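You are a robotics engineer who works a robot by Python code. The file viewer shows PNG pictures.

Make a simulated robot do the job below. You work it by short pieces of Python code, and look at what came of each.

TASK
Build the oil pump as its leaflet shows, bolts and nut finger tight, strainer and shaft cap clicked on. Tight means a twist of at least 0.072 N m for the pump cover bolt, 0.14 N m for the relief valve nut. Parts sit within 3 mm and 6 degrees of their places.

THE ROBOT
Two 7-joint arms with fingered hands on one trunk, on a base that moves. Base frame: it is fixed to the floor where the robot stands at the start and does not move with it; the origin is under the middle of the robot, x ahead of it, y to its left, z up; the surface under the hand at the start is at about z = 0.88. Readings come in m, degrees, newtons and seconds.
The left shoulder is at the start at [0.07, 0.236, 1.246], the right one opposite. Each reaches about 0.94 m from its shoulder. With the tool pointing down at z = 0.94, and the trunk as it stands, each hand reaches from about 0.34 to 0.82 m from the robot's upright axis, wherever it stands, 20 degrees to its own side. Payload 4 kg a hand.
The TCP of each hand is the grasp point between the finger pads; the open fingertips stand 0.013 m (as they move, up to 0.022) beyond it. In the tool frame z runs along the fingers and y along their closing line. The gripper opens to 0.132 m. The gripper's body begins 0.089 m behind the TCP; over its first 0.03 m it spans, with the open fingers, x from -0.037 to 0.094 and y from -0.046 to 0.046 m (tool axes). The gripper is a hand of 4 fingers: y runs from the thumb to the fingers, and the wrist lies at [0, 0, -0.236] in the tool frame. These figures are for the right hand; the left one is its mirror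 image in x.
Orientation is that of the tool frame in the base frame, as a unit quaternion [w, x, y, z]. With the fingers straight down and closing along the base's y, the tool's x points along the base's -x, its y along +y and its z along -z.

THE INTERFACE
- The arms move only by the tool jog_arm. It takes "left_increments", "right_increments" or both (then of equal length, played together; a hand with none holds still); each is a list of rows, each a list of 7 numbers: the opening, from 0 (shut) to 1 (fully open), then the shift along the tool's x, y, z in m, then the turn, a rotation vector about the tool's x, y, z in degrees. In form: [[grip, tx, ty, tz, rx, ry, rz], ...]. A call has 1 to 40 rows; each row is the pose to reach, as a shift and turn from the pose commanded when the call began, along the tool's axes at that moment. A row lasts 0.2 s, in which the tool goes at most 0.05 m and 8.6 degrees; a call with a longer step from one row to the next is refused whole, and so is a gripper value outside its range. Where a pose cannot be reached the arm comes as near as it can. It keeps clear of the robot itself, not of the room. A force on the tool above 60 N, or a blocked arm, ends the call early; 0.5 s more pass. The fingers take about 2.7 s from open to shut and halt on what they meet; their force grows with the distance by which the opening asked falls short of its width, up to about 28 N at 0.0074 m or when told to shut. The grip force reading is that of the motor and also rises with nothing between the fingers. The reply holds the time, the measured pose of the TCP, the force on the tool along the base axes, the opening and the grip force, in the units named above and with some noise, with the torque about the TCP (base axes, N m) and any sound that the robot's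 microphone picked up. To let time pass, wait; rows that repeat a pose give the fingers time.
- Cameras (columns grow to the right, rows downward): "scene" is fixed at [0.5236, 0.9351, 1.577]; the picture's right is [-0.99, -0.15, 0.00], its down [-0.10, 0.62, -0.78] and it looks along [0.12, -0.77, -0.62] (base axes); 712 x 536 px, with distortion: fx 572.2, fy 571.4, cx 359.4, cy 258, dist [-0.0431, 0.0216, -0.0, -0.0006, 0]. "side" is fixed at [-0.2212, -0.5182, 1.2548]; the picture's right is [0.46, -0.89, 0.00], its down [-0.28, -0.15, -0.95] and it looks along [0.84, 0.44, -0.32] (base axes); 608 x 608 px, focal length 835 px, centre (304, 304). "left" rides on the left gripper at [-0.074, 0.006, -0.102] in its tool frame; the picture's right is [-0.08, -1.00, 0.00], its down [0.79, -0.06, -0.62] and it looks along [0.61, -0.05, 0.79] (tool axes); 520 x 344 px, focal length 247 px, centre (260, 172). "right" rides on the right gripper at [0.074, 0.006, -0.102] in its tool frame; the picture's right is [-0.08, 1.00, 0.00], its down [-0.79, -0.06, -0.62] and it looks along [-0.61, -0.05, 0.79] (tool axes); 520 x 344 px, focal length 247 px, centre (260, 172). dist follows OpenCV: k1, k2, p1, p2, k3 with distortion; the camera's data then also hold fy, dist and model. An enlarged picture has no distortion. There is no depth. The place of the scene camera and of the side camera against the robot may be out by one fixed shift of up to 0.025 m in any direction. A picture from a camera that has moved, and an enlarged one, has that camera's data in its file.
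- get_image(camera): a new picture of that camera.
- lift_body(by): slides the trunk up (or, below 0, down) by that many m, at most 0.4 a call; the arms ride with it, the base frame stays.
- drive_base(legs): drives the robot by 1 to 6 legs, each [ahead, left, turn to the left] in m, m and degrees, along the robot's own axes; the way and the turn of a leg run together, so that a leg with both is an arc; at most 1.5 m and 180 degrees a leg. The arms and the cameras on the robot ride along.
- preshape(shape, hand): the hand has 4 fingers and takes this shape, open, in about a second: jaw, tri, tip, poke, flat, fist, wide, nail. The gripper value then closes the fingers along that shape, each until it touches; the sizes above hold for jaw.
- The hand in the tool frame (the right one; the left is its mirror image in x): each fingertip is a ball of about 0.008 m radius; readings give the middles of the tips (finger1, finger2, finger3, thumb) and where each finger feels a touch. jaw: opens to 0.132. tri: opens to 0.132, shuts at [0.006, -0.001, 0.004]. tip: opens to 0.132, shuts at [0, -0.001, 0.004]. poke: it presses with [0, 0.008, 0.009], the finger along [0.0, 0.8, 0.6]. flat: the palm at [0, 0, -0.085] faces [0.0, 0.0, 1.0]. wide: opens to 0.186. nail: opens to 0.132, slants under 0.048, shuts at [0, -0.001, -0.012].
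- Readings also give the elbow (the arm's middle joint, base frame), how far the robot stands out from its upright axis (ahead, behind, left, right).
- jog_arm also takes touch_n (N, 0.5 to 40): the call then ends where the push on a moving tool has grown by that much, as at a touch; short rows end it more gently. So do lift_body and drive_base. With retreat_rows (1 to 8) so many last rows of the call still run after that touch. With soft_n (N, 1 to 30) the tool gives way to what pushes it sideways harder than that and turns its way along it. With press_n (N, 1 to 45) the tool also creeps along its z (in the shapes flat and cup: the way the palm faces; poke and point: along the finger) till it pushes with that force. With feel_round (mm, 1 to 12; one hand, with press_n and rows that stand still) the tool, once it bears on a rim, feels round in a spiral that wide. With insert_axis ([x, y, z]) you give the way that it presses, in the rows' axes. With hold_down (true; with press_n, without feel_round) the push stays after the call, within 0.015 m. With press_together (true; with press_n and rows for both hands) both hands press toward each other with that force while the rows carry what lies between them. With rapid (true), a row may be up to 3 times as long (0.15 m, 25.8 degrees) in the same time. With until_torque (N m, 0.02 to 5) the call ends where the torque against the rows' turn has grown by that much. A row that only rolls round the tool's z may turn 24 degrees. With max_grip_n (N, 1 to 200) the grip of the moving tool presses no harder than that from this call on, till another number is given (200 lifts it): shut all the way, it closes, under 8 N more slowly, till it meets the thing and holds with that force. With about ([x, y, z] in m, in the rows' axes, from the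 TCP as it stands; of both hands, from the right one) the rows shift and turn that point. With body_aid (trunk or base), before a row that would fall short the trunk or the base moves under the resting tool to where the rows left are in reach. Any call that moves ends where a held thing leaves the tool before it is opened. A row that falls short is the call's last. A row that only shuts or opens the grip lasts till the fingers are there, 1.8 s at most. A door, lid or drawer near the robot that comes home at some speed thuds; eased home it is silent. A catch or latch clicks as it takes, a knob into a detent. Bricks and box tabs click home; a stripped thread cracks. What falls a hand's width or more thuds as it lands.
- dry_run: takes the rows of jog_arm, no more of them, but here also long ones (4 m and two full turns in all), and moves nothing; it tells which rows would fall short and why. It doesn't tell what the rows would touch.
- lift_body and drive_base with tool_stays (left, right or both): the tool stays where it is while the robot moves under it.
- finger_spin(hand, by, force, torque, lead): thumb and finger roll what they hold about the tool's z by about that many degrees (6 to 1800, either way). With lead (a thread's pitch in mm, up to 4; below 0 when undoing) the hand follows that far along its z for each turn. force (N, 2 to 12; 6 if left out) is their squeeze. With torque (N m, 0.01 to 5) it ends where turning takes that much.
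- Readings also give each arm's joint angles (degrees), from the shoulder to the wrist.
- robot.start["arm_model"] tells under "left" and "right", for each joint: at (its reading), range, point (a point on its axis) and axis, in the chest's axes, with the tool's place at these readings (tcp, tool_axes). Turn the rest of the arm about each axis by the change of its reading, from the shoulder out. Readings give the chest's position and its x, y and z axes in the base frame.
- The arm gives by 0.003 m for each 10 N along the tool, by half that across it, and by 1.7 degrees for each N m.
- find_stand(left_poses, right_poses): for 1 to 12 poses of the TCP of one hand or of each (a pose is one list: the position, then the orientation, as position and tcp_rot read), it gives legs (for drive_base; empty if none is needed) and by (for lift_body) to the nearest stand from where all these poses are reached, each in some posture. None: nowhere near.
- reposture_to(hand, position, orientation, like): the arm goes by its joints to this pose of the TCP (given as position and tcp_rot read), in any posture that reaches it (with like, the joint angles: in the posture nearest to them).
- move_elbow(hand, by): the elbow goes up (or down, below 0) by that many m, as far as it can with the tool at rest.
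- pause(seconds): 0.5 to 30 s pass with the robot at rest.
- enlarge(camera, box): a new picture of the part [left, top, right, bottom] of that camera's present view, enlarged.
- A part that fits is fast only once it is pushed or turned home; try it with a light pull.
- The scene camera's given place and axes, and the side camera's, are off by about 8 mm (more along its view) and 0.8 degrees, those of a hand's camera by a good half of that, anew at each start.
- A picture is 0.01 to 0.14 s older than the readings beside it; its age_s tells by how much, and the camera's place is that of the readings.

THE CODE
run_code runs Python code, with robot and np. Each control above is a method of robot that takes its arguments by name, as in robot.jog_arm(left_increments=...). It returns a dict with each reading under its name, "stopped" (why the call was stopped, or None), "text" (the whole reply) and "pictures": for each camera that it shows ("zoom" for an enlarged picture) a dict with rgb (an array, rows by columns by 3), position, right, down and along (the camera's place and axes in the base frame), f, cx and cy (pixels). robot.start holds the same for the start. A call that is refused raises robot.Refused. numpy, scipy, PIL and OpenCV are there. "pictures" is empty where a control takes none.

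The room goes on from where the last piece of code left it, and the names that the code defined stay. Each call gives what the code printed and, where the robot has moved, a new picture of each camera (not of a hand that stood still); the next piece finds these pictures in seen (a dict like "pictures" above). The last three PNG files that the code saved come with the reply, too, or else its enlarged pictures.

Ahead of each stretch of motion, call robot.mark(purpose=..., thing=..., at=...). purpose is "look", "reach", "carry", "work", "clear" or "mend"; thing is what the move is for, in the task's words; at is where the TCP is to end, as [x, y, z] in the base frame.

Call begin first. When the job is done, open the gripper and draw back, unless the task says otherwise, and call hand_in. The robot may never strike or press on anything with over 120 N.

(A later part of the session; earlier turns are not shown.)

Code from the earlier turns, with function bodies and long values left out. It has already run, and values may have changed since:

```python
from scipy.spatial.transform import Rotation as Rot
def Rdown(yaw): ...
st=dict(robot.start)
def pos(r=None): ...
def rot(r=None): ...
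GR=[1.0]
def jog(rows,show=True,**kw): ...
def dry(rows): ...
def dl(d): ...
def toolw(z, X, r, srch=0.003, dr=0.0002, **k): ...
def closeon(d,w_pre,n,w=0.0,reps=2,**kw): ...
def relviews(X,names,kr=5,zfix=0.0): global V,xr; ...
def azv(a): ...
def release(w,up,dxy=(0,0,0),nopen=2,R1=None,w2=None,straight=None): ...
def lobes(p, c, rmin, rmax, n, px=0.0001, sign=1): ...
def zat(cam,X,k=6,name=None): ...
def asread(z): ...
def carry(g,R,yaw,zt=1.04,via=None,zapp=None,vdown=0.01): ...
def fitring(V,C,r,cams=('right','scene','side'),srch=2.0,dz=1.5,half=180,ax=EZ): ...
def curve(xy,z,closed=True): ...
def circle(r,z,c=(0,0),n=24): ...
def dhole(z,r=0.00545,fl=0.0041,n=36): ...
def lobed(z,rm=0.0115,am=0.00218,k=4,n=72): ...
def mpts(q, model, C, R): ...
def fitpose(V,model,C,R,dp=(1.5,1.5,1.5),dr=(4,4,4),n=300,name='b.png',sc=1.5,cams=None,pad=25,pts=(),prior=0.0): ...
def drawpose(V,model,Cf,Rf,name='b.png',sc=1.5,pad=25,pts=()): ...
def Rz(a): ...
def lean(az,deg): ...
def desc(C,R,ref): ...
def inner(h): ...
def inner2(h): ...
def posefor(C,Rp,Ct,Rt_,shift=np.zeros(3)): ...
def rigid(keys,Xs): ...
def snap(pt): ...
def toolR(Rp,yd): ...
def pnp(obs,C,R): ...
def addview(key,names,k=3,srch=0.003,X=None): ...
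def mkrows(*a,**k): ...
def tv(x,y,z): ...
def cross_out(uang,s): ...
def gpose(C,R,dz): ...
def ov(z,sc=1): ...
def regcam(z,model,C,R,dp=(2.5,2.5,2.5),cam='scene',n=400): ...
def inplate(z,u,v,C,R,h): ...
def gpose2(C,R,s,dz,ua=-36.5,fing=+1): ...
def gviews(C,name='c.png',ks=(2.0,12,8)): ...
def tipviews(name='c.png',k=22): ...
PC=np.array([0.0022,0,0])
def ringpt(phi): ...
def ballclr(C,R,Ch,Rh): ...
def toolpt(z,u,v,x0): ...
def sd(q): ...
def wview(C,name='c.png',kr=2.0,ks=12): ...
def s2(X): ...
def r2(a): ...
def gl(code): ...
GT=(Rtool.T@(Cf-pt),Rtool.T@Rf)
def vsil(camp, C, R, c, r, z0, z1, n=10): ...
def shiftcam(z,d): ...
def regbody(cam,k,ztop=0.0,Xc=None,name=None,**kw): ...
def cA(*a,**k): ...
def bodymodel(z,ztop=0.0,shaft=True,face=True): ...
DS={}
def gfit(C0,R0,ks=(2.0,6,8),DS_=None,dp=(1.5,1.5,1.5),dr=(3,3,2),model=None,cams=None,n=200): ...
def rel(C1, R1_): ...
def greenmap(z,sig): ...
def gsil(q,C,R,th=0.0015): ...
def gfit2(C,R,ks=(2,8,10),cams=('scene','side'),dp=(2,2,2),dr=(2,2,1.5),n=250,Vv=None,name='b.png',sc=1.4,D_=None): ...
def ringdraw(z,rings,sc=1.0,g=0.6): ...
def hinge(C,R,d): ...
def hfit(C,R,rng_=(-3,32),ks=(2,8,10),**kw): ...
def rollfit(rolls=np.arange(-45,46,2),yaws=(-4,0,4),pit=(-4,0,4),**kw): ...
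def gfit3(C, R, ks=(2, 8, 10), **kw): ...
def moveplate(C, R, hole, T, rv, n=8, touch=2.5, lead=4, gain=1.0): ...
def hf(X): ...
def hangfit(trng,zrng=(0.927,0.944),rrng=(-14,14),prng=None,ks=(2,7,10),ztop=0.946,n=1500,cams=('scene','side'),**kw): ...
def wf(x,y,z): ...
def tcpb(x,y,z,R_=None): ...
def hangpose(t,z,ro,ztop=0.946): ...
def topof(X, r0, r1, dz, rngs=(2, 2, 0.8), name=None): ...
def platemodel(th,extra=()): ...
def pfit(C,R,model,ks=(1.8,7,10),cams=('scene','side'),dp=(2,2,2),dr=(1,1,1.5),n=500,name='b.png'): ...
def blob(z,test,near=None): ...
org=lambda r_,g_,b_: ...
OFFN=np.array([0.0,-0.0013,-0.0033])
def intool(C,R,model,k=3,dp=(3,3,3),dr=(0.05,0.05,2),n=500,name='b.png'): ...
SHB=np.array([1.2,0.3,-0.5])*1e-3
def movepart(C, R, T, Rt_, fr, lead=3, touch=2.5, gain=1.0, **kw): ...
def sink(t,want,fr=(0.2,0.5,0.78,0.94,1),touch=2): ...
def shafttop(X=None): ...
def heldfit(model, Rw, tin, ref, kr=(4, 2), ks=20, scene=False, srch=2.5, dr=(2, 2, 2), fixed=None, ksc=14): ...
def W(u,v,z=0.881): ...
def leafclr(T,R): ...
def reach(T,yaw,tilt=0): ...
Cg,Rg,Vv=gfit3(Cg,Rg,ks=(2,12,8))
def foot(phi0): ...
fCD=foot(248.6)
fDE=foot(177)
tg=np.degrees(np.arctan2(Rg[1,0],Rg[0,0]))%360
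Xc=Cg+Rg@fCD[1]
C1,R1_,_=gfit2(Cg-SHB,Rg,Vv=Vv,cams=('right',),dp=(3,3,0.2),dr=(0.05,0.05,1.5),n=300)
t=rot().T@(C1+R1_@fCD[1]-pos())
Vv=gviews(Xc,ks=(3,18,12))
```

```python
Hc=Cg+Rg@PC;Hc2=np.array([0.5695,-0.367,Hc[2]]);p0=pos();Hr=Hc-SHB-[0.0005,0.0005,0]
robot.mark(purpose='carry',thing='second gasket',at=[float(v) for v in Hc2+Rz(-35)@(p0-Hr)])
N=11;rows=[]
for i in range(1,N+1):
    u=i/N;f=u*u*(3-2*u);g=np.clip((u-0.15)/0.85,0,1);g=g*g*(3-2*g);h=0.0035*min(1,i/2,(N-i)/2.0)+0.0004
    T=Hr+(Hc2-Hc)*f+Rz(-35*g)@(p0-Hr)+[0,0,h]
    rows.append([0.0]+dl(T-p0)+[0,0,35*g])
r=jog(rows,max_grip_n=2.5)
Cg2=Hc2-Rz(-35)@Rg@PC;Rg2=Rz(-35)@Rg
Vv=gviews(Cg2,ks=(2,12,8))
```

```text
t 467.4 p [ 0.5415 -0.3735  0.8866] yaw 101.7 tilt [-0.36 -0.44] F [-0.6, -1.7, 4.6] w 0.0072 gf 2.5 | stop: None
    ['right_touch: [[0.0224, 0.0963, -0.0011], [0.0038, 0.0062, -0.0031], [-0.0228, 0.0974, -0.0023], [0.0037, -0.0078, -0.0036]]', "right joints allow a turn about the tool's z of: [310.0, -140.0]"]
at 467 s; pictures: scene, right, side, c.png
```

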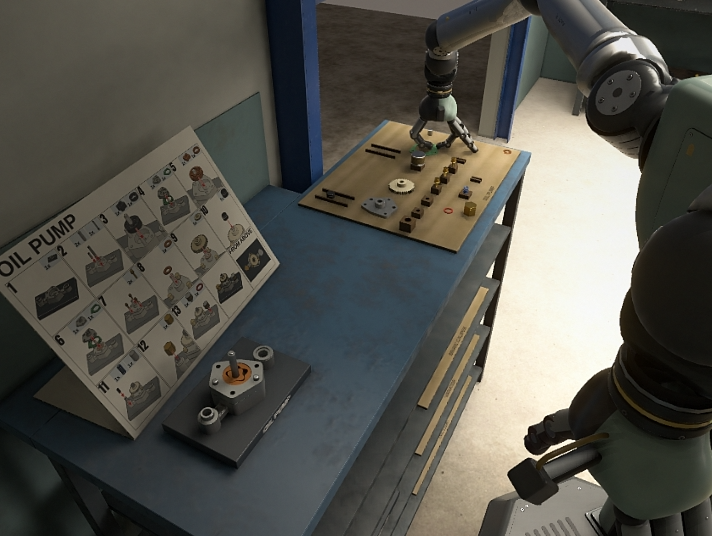

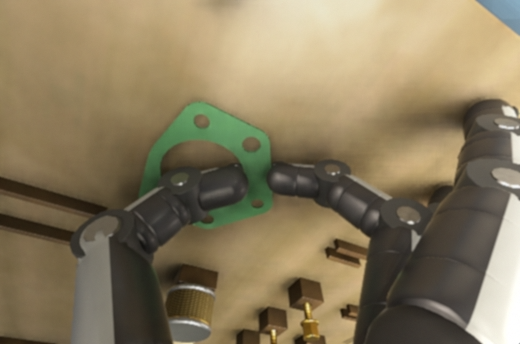

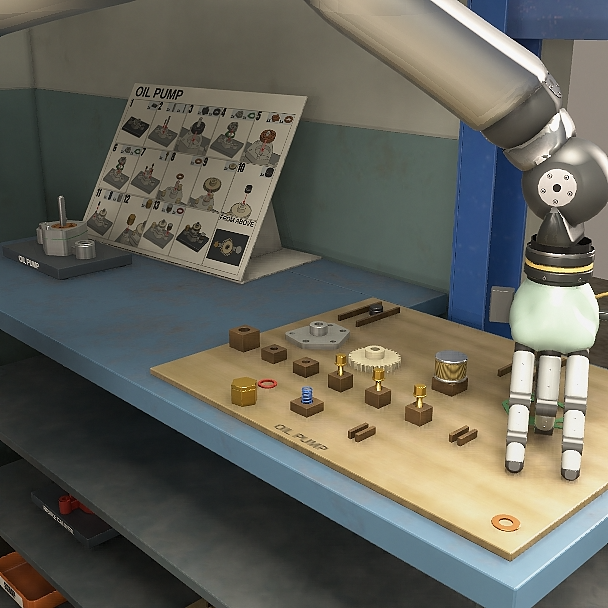

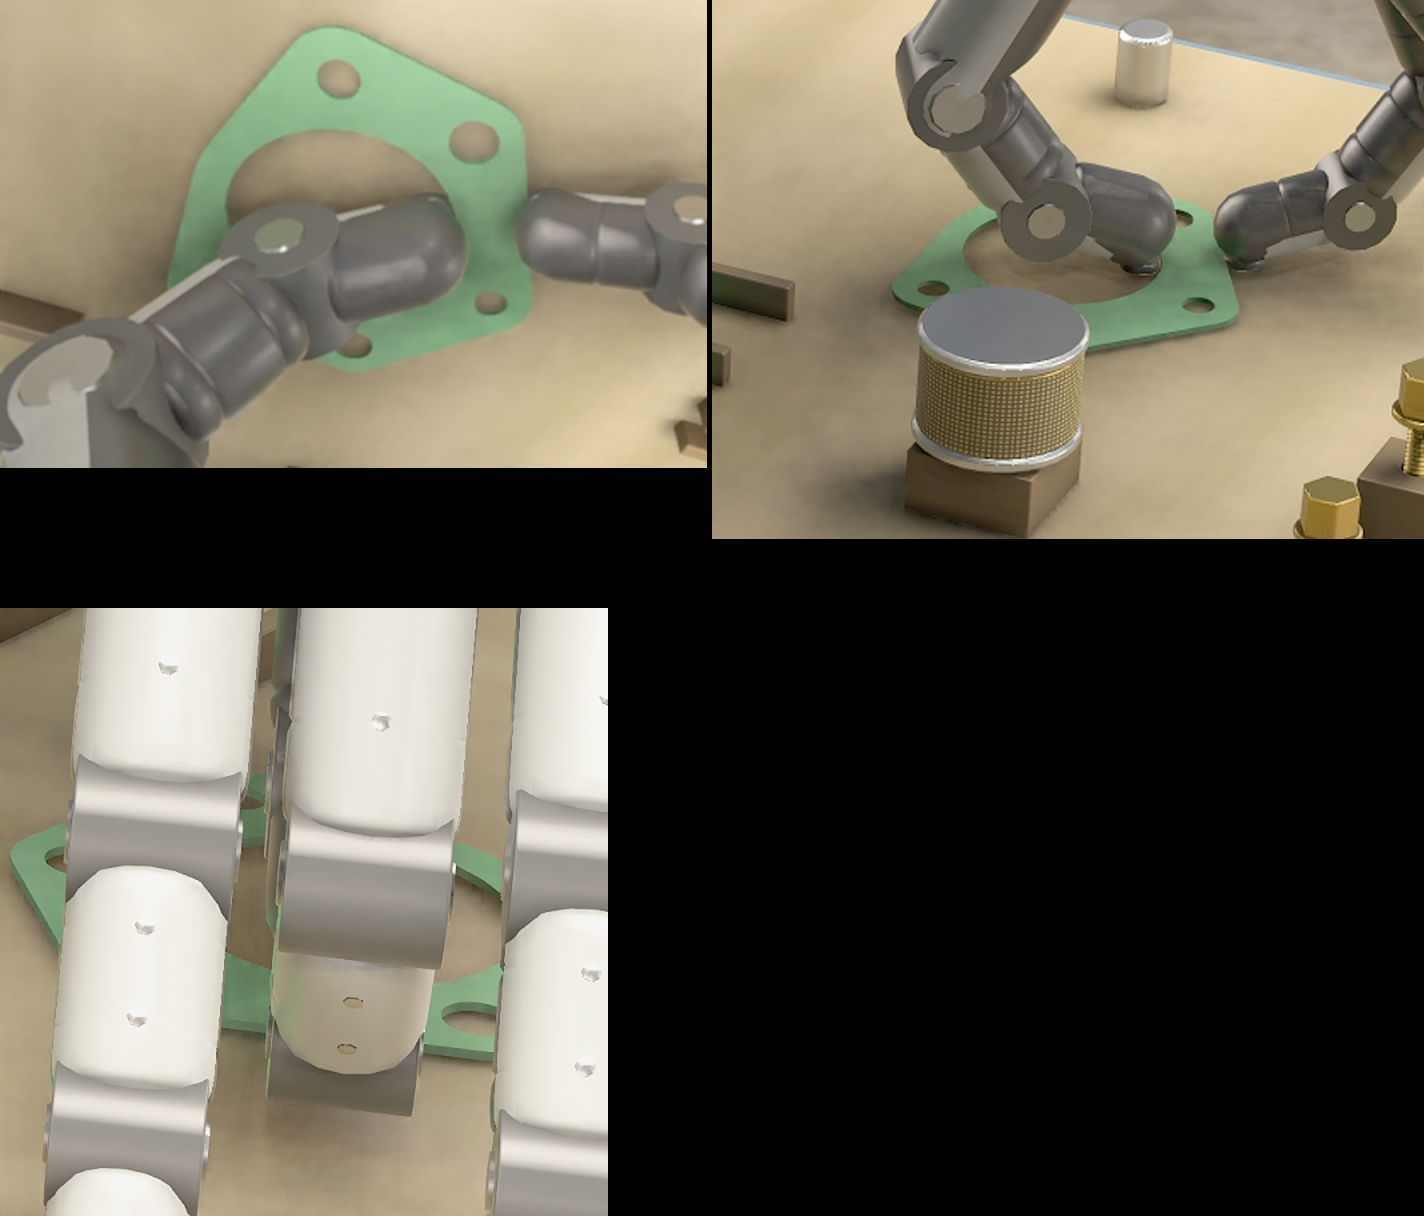

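```python
Xw=Cg2+Rg2@fDE[1];yDE=(fDE[0]+tg-35+90)%360;print(Xw,yDE)
Tw=np.r_[(Xw-[0.003,-0.001,0]-Rdown(yDE)@OFFN)[:2],0.899]
robot.mark(purpose='reach',thing='second gasket',at=[float(Tw[0]),float(Tw[1]),0.885])
p0=pos();g=0.0185/0.132;GR[0]=g
rows=[[g,0,0,0,0,0,0]]+mkrows([p0+[0,0,0.04],np.r_[Tw[:2],0.932],Tw],yaw=yDE,rspan=(0.24,0.78),acc=0.009,rnd=0.014)
print(len(rows),dry(rows)[:60])
r=jog(rows)
Vv=gviews(Cg2,ks=(2,12,8))
```

```text
[ 0.5546 -0.3417  0.8902] 210.51428443135137
21 every row is in reach
right fingertips at the last pose, as 
t 473.5 p [ 0.5505 -0.3416  0.8957] yaw -149.5 tilt [0.4 0.7] F [-0.8, 0.5, -0.9] w 0.0179 gf 0.0 | stop: None
    ["right joints allow a turn about the tool's z of: [360.0, -30.0]"]
at 473 s; pictures: scene, right, side, c.png
```

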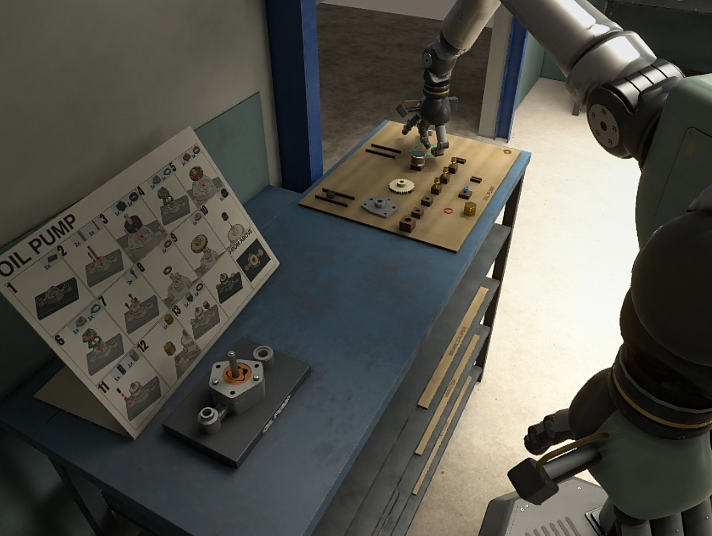

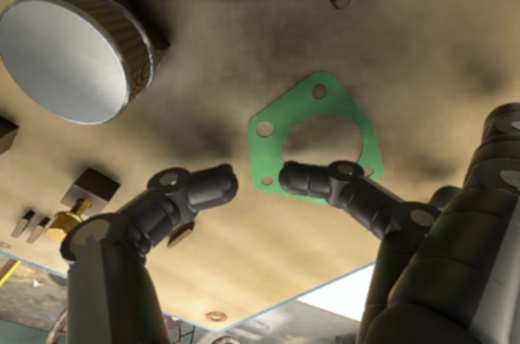

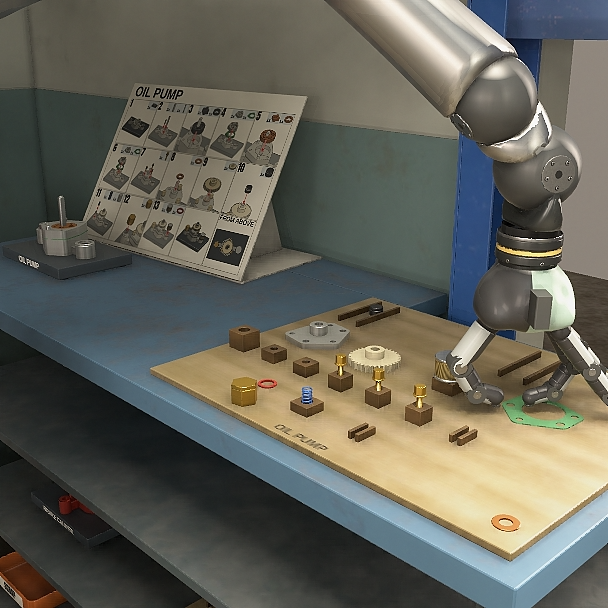

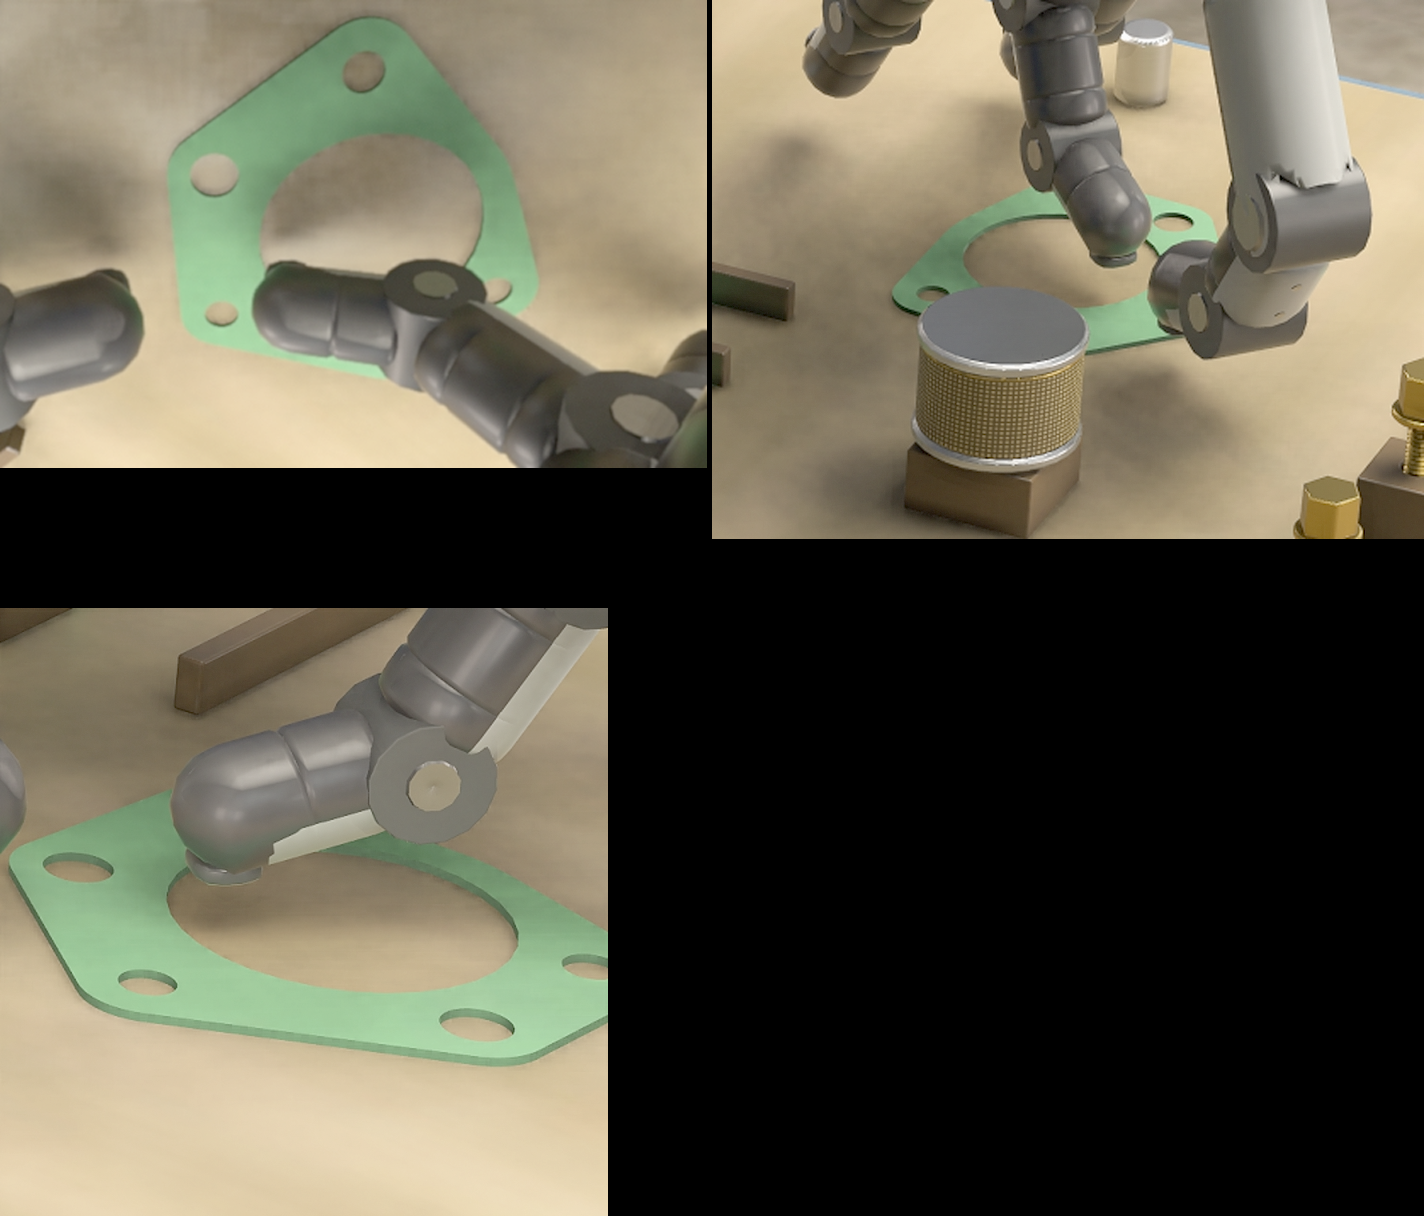

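```python
Cg,Rg,_=gfit2(Cg2,Rg2,ks=(2,12,7),dp=(2.5,2.5,0.3),dr=(0.2,0.2,2),name='a.png');desc(Cg,Rg,Cg2)
Vv={'right':zat('right',Cg,2.0)}
C1,R1_,_=gfit2(Cg-SHB,Rg,Vv=Vv,cams=('right',),dp=(3,3,0.2),dr=(0.05,0.05,1.5),n=300)
t=rot().T@(C1+R1_@fDE[1]-pos());print('foot in tool',(t*1e3).round(2),'turn',np.degrees(np.arctan2(R1_[1,0],R1_[0,0]))%360,(Cg-C1)*1e3)
print('by reading',(rot().T@(Cg+Rg@fDE[1]-SHB-pos())*1e3).round(2))
print('GT foot',(GT[0]+GT[1]@fDE[1])*1e3, 'GT hole centre',(GT[0]+GT[1]@PC)*1e3)
```

```text
at [ 0.94 -2.53  0.03] lean 0.3 toward 4 turn 301.9
foot in tool [2.85 3.18 5.27] turn 302.09345235945955 [ 0.4725 -1.3071 -0.3541]
by reading [1.51 4.2  4.98]
GT foot [-0.121  -2.3328 -4.9969] GT hole centre [ 0.3248 27.0548 -5.2515]
at 473 s; pictures: a.png, b.png
```

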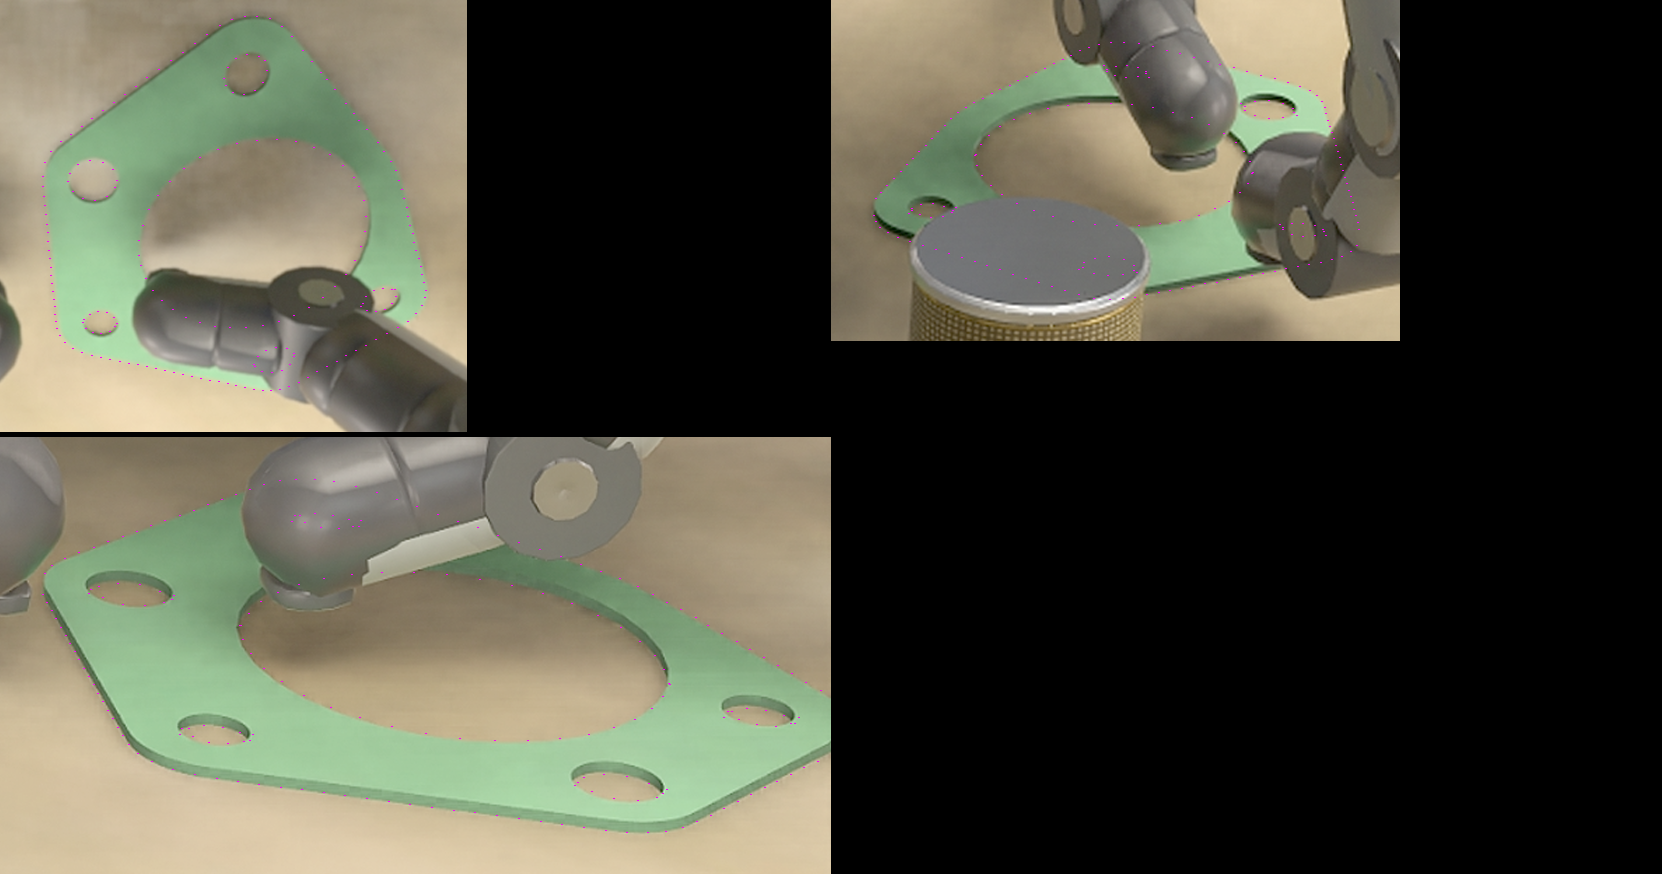

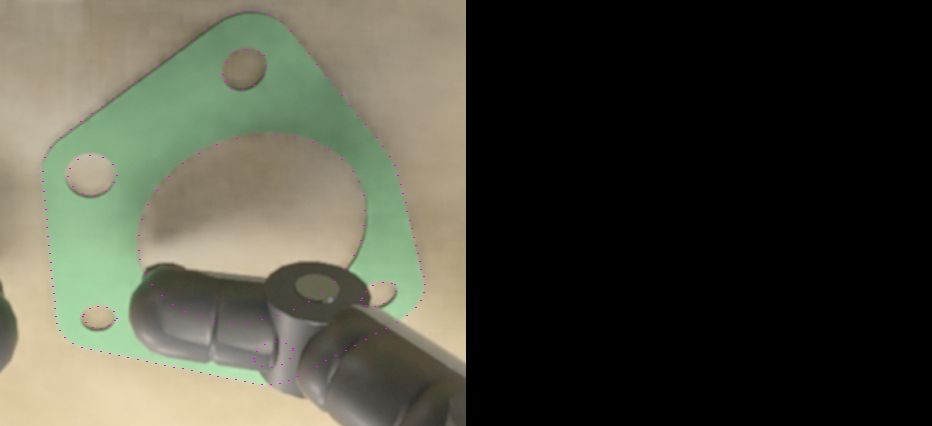

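```python
Xf=pos()+rot()@t;Rk=Rdown(209.5);T=Xf-Rk@np.array([0.0003,-0.0016,-0.0040])
p0=pos();rv=np.degrees(Rot.from_matrix(rot().T@Rk).as_rotvec());d=T-p0
rows=[[GR[0]]+dl(np.r_[d[:2]*min(1,f*2.2),d[2]*f])+[float(v) for v in rv*min(1,f*2.2)] for f in (0.15,0.4,0.68,0.9,1)]
r=jog(rows,touch_n=2)
Vv={'right':zat('right',Cg,2.0)}
C1,R1_,_=gfit2(C1,Rg,Vv=Vv,cams=('right',),dp=(3,3,0.2),dr=(0.05,0.05,1.5),n=300)
t=rot().T@(C1+R1_@fDE[1]-pos());print('foot in tool',(t*1e3).round(2),'turn',np.degrees(np.arctan2(R1_[1,0],R1_[0,0]))%360,(Cg-C1)*1e3)
Vv=gviews(Cg+Rg@fDE[1],ks=(3,18,12))
```

```text
t 474.8 p [ 0.556  -0.3441  0.8864] yaw -150.3 tilt [-0.27 -0.31] F [0.1, 0.6, 1.1] w 0.0179 gf 0.0 | stop: None
    ["right joints allow a turn about the tool's z of: [360.0, -30.0]"]
foot in tool [-1.29 -2.5  -3.77] turn 301.9602418822241 [ 1.4831 -1.5623  0.0563]
at 475 s; pictures: scene, right, side, b.png, c.png
```

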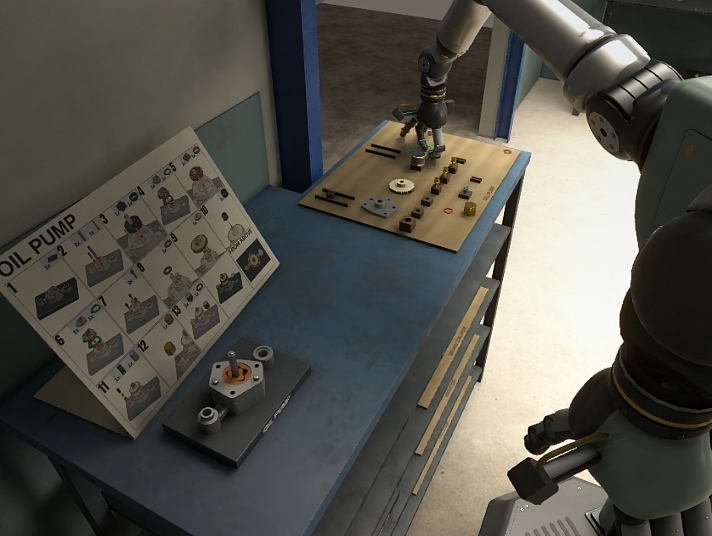

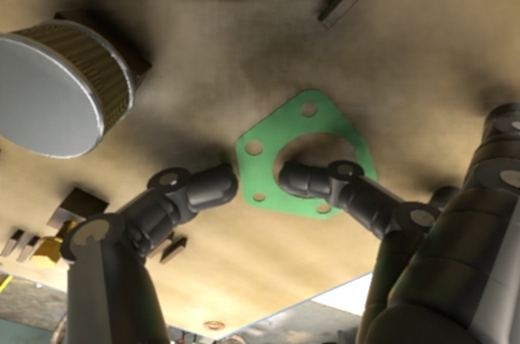

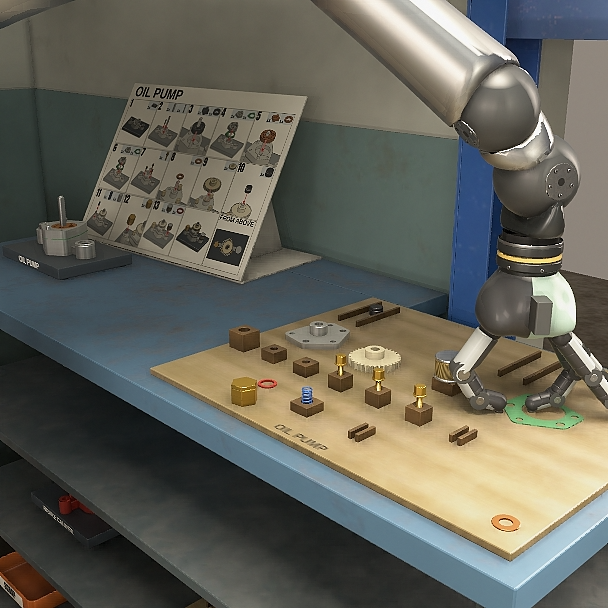

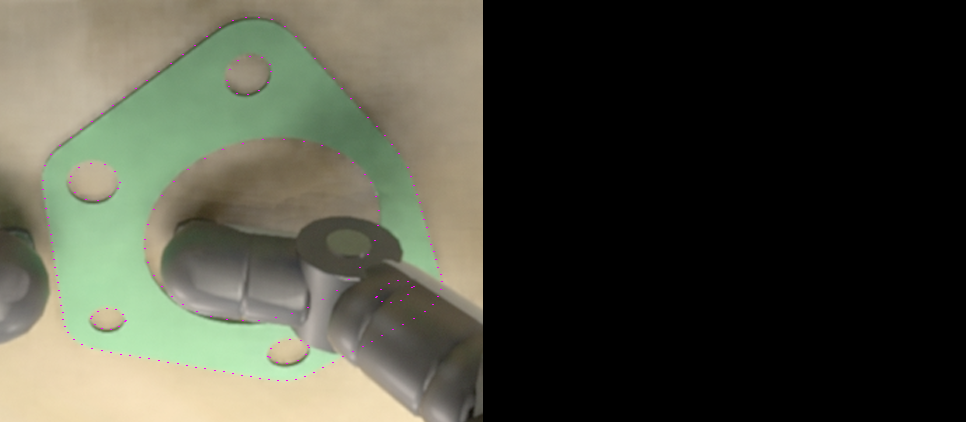

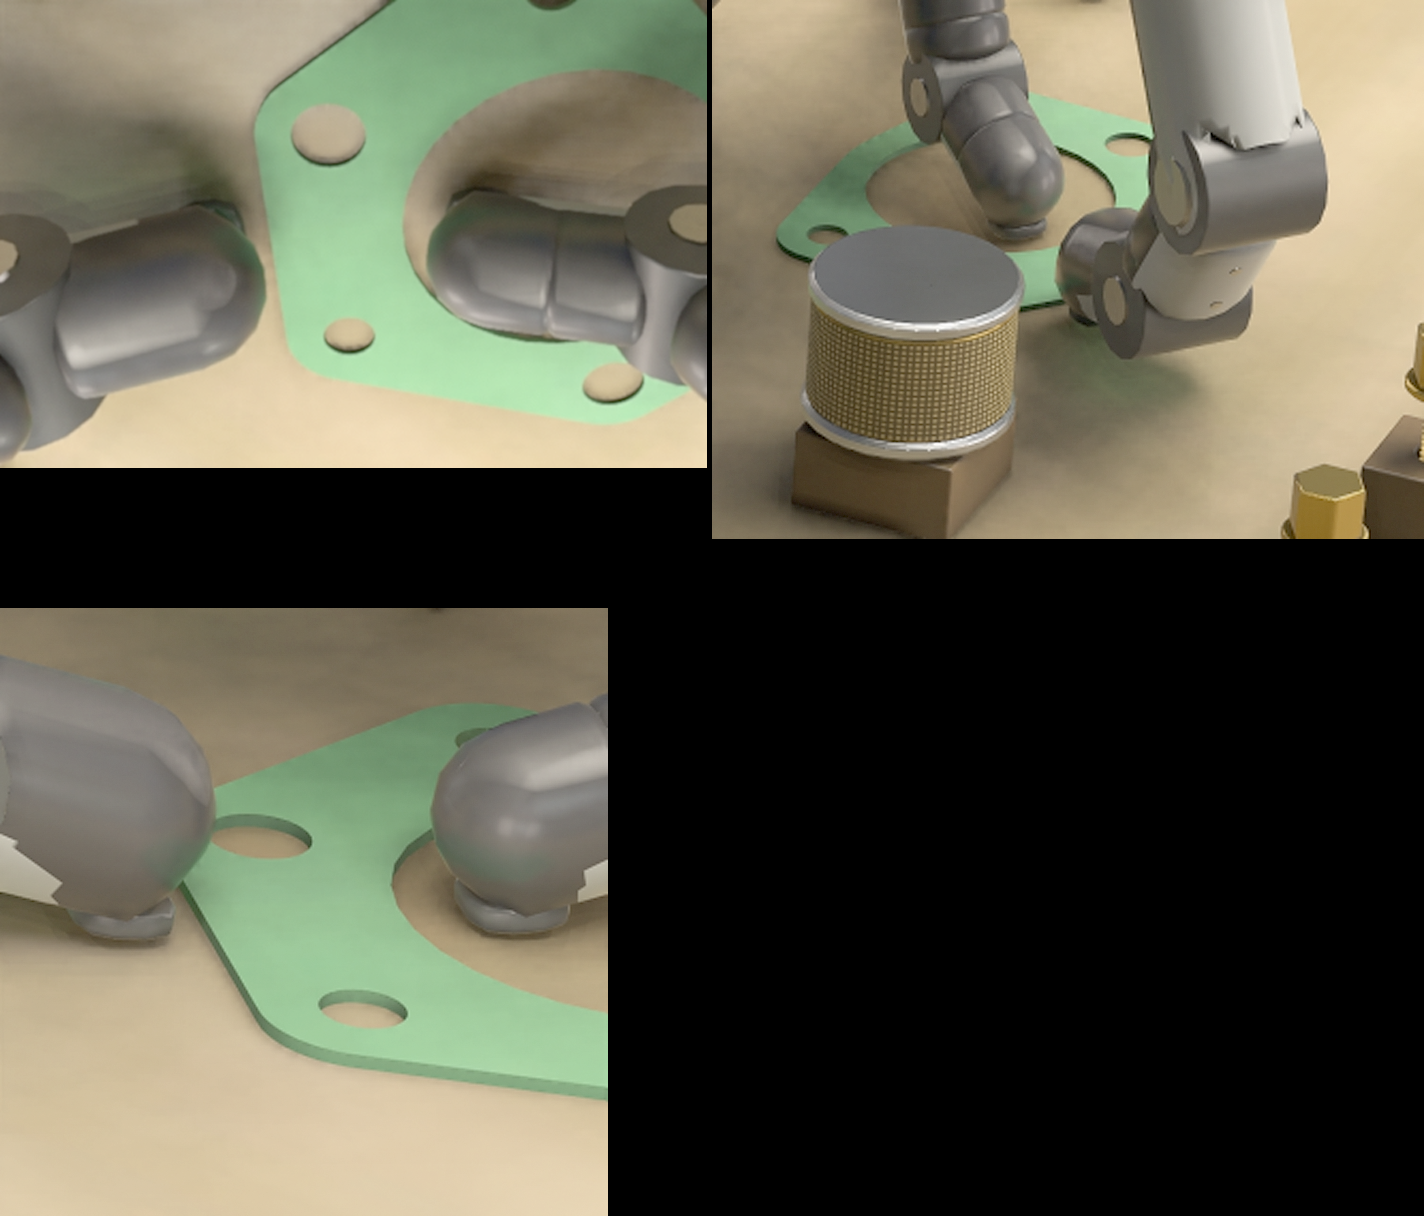

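```python
sh=[-0.001,-0.0005,0,0,0,0]
r=jog([[GR[0]]+sh]*5+[[0.003/0.132]+sh]*2,press_n=3,max_grip_n=3)
print(st.get('right_touch'),np.round(np.array(st['right_fingertips'])*1e3,1))
Vv={'right':zat('right',Cg,2.0)}
C1,R1_,_=gfit2(C1,Rg,Vv=Vv,cams=('right',),dp=(3,3,0.2),dr=(0.05,0.05,1.5),n=300)
t=rot().T@(C1+R1_@fDE[1]-pos());print('foot in tool',(t*1e3).round(2),'turn',np.degrees(np.arctan2(R1_[1,0],R1_[0,0]))%360,(Cg-C1)*1e3)
Vv=gviews(Cg+Rg@fDE[1],ks=(3,18,12))
```

```text
t 476.7 p [ 0.5562 -0.3439  0.8841] yaw -150.3 tilt [-0.27 -0.31] F [0.0, -0.7, 3.4] w 0.012 gf 3.1 | stop: None
    ['left_mean force: [0.11, 0.04, 0.05]', 'right_mean force: [-0.05, 0.02, 2.7]', 'right_touch: [-, [0.0005, 0.0085, -0.0036], [-0.023, 0.1001, -0.0031], [0.0005, -0.0121, -0.0034]]', "right joints allow a turn about the tool's z of: [360.0, -30.0]"]
[None, [0.0005, 0.0085, -0.0036], [-0.023, 0.1001, -0.0031], [0.0005, -0.0121, -0.0034]] [[ 23.4 101.5 -11.3]
 [  0.   13.6 -10.9]
 [-22.8 100.1 -10.5]
 [  0.5 -15.7 -12.8]]
foot in tool [-0.15 -1.85 -5.98] turn 302.5392573052461 [-0.2856 -1.9061  0.0553]
at 477 s; pictures: scene, right, side, b.png, c.png
```

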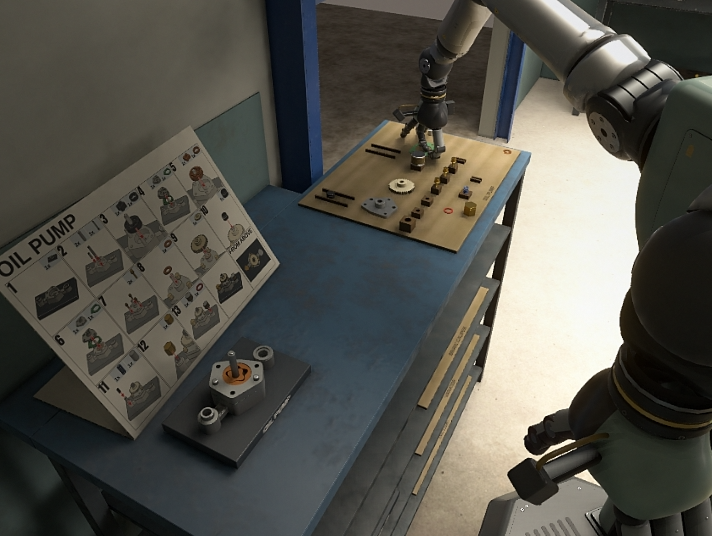

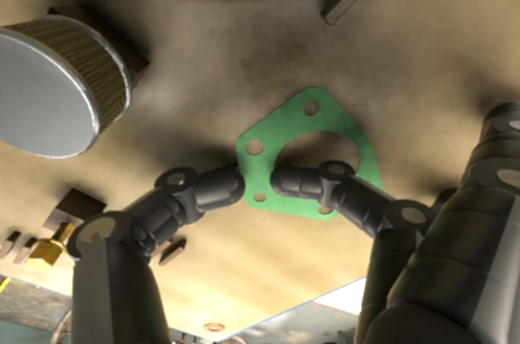

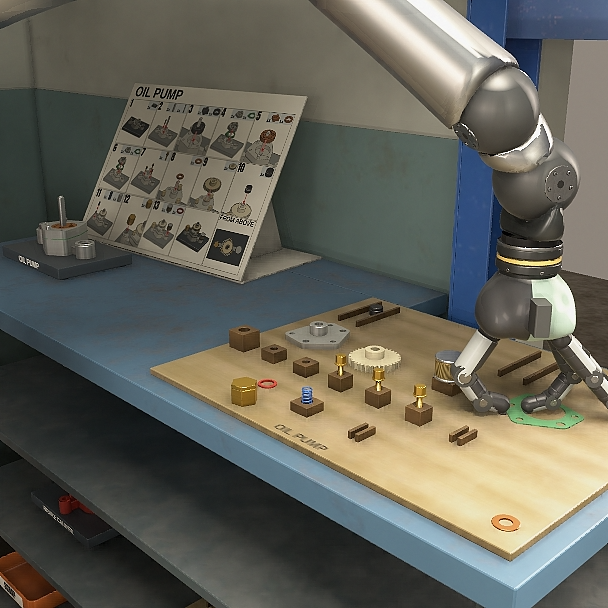

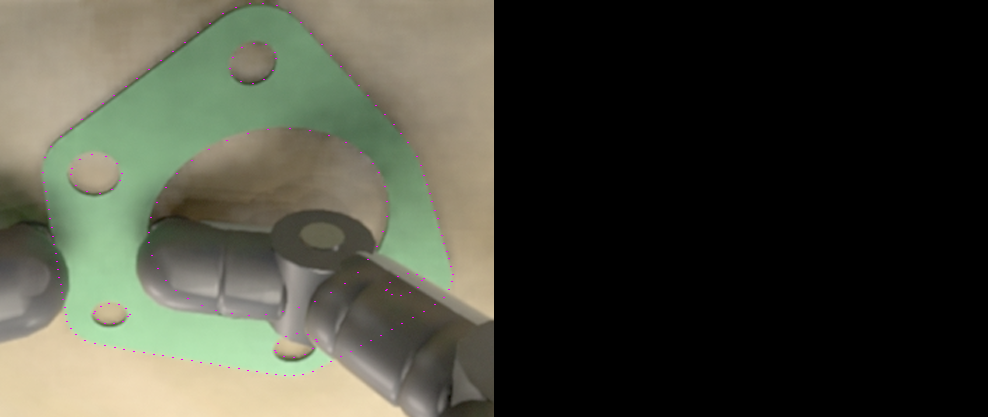

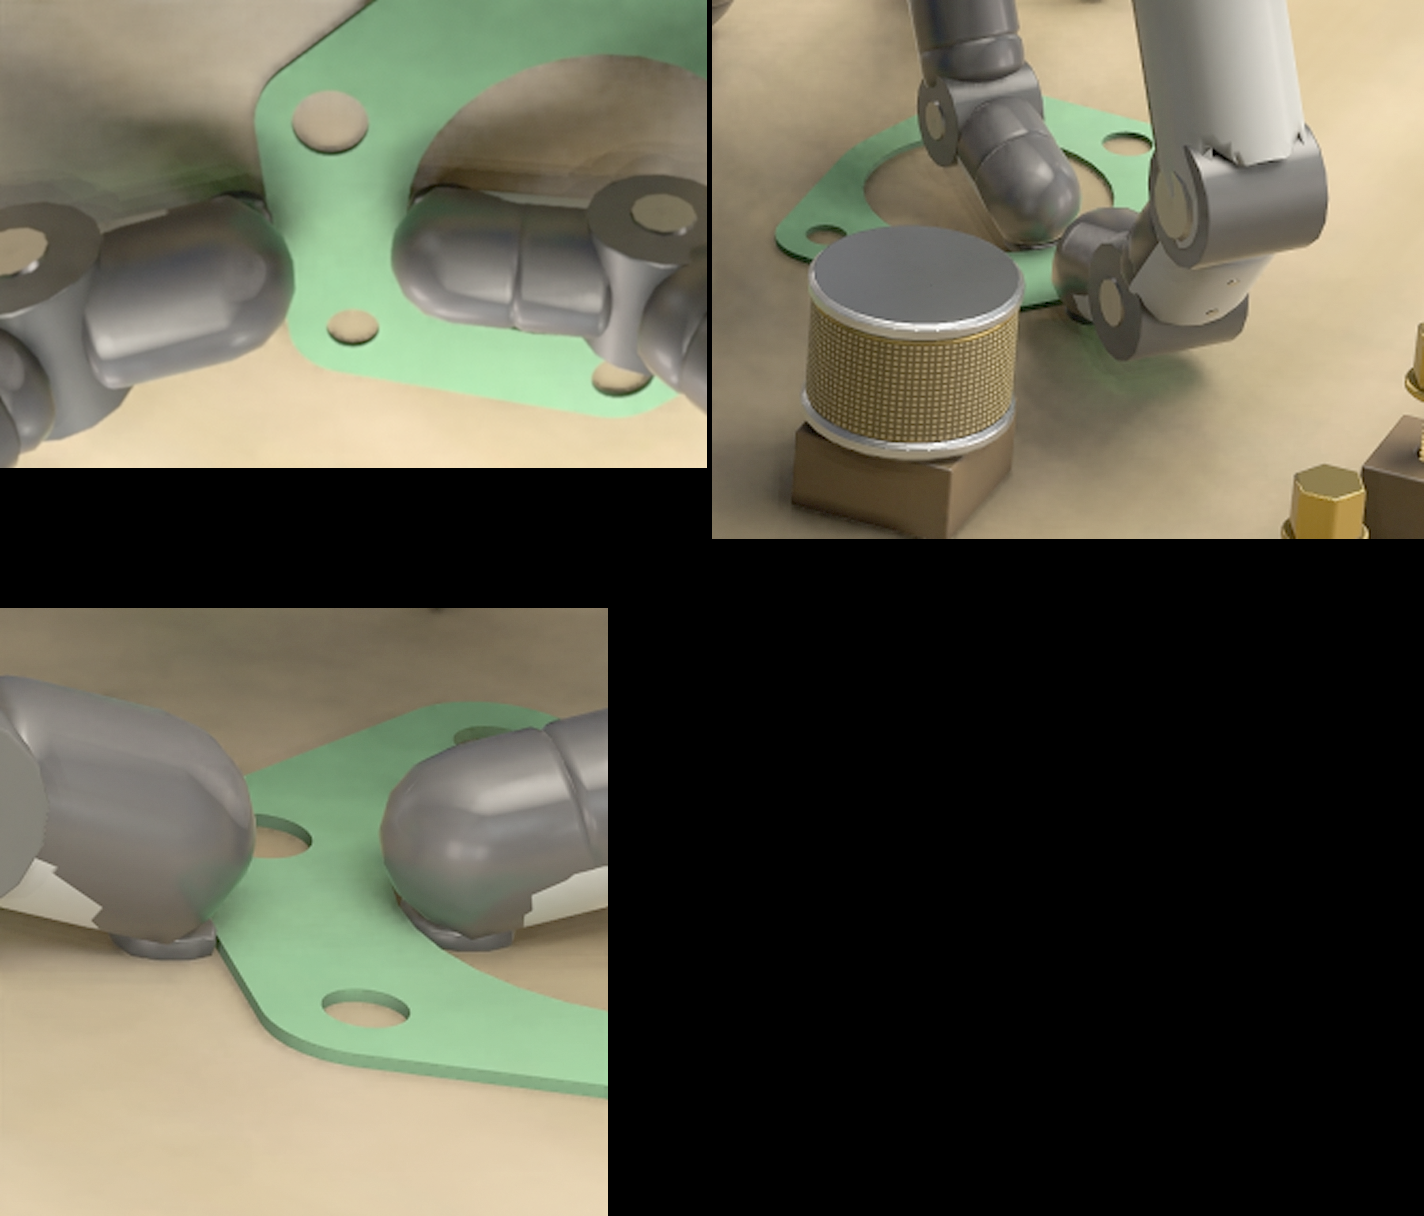

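```python
robot.mark(purpose='carry',thing='second gasket',at=[0.80,0.47,0.95])
r=jog([[GR[0]]+dl([0,0,z])+[0,0,0] for z in (0.001,0.003,0.006,0.010,0.013)],max_grip_n=2.2)
print(st.get('right_touch'),np.round(np.array(st['right_fingertips'])*1e3,1))
Cq=pos()+rot()@GT[0]+[0,-0.002,0];Rq=rot()@GT[1]
C1,R1_,_=gfit2(Cq,Rq,ks=(2,12,7),dp=(2.5,2.5,2),dr=(3,3,2),name='a.png');desc(C1,R1_,Cq)
Vv=gviews(C1+R1_@fDE[1],ks=(3,18,12))
```

```text
t 478.1 p [ 0.5556 -0.3448  0.8974] yaw -150.3 tilt [-0.19 -0.17] F [-0.6, 0.0, -0.3] w 0.0099 gf 2.5 | stop: None
    ['right_touch: [-, [-0.0006, 0.0066, -0.0029], -, [0.0001, -0.0092, -0.004]]', "right joints allow a turn about the tool's z of: [360.0, -40.0]"]
[None, [-0.0006, 0.0066, -0.0029], None, [0.0001, -0.0092, -0.004]] [[ 23.   95.5  -6.3]
 [  0.   13.6 -10.9]
 [-22.5  94.1  -4.4]
 [  0.5 -15.7 -12.8]]
at [ 0.45  0.45 -1.11] lean 0.7 toward -56 turn 302.2
at 478 s; pictures: scene, right, side, a.png, c.png
```

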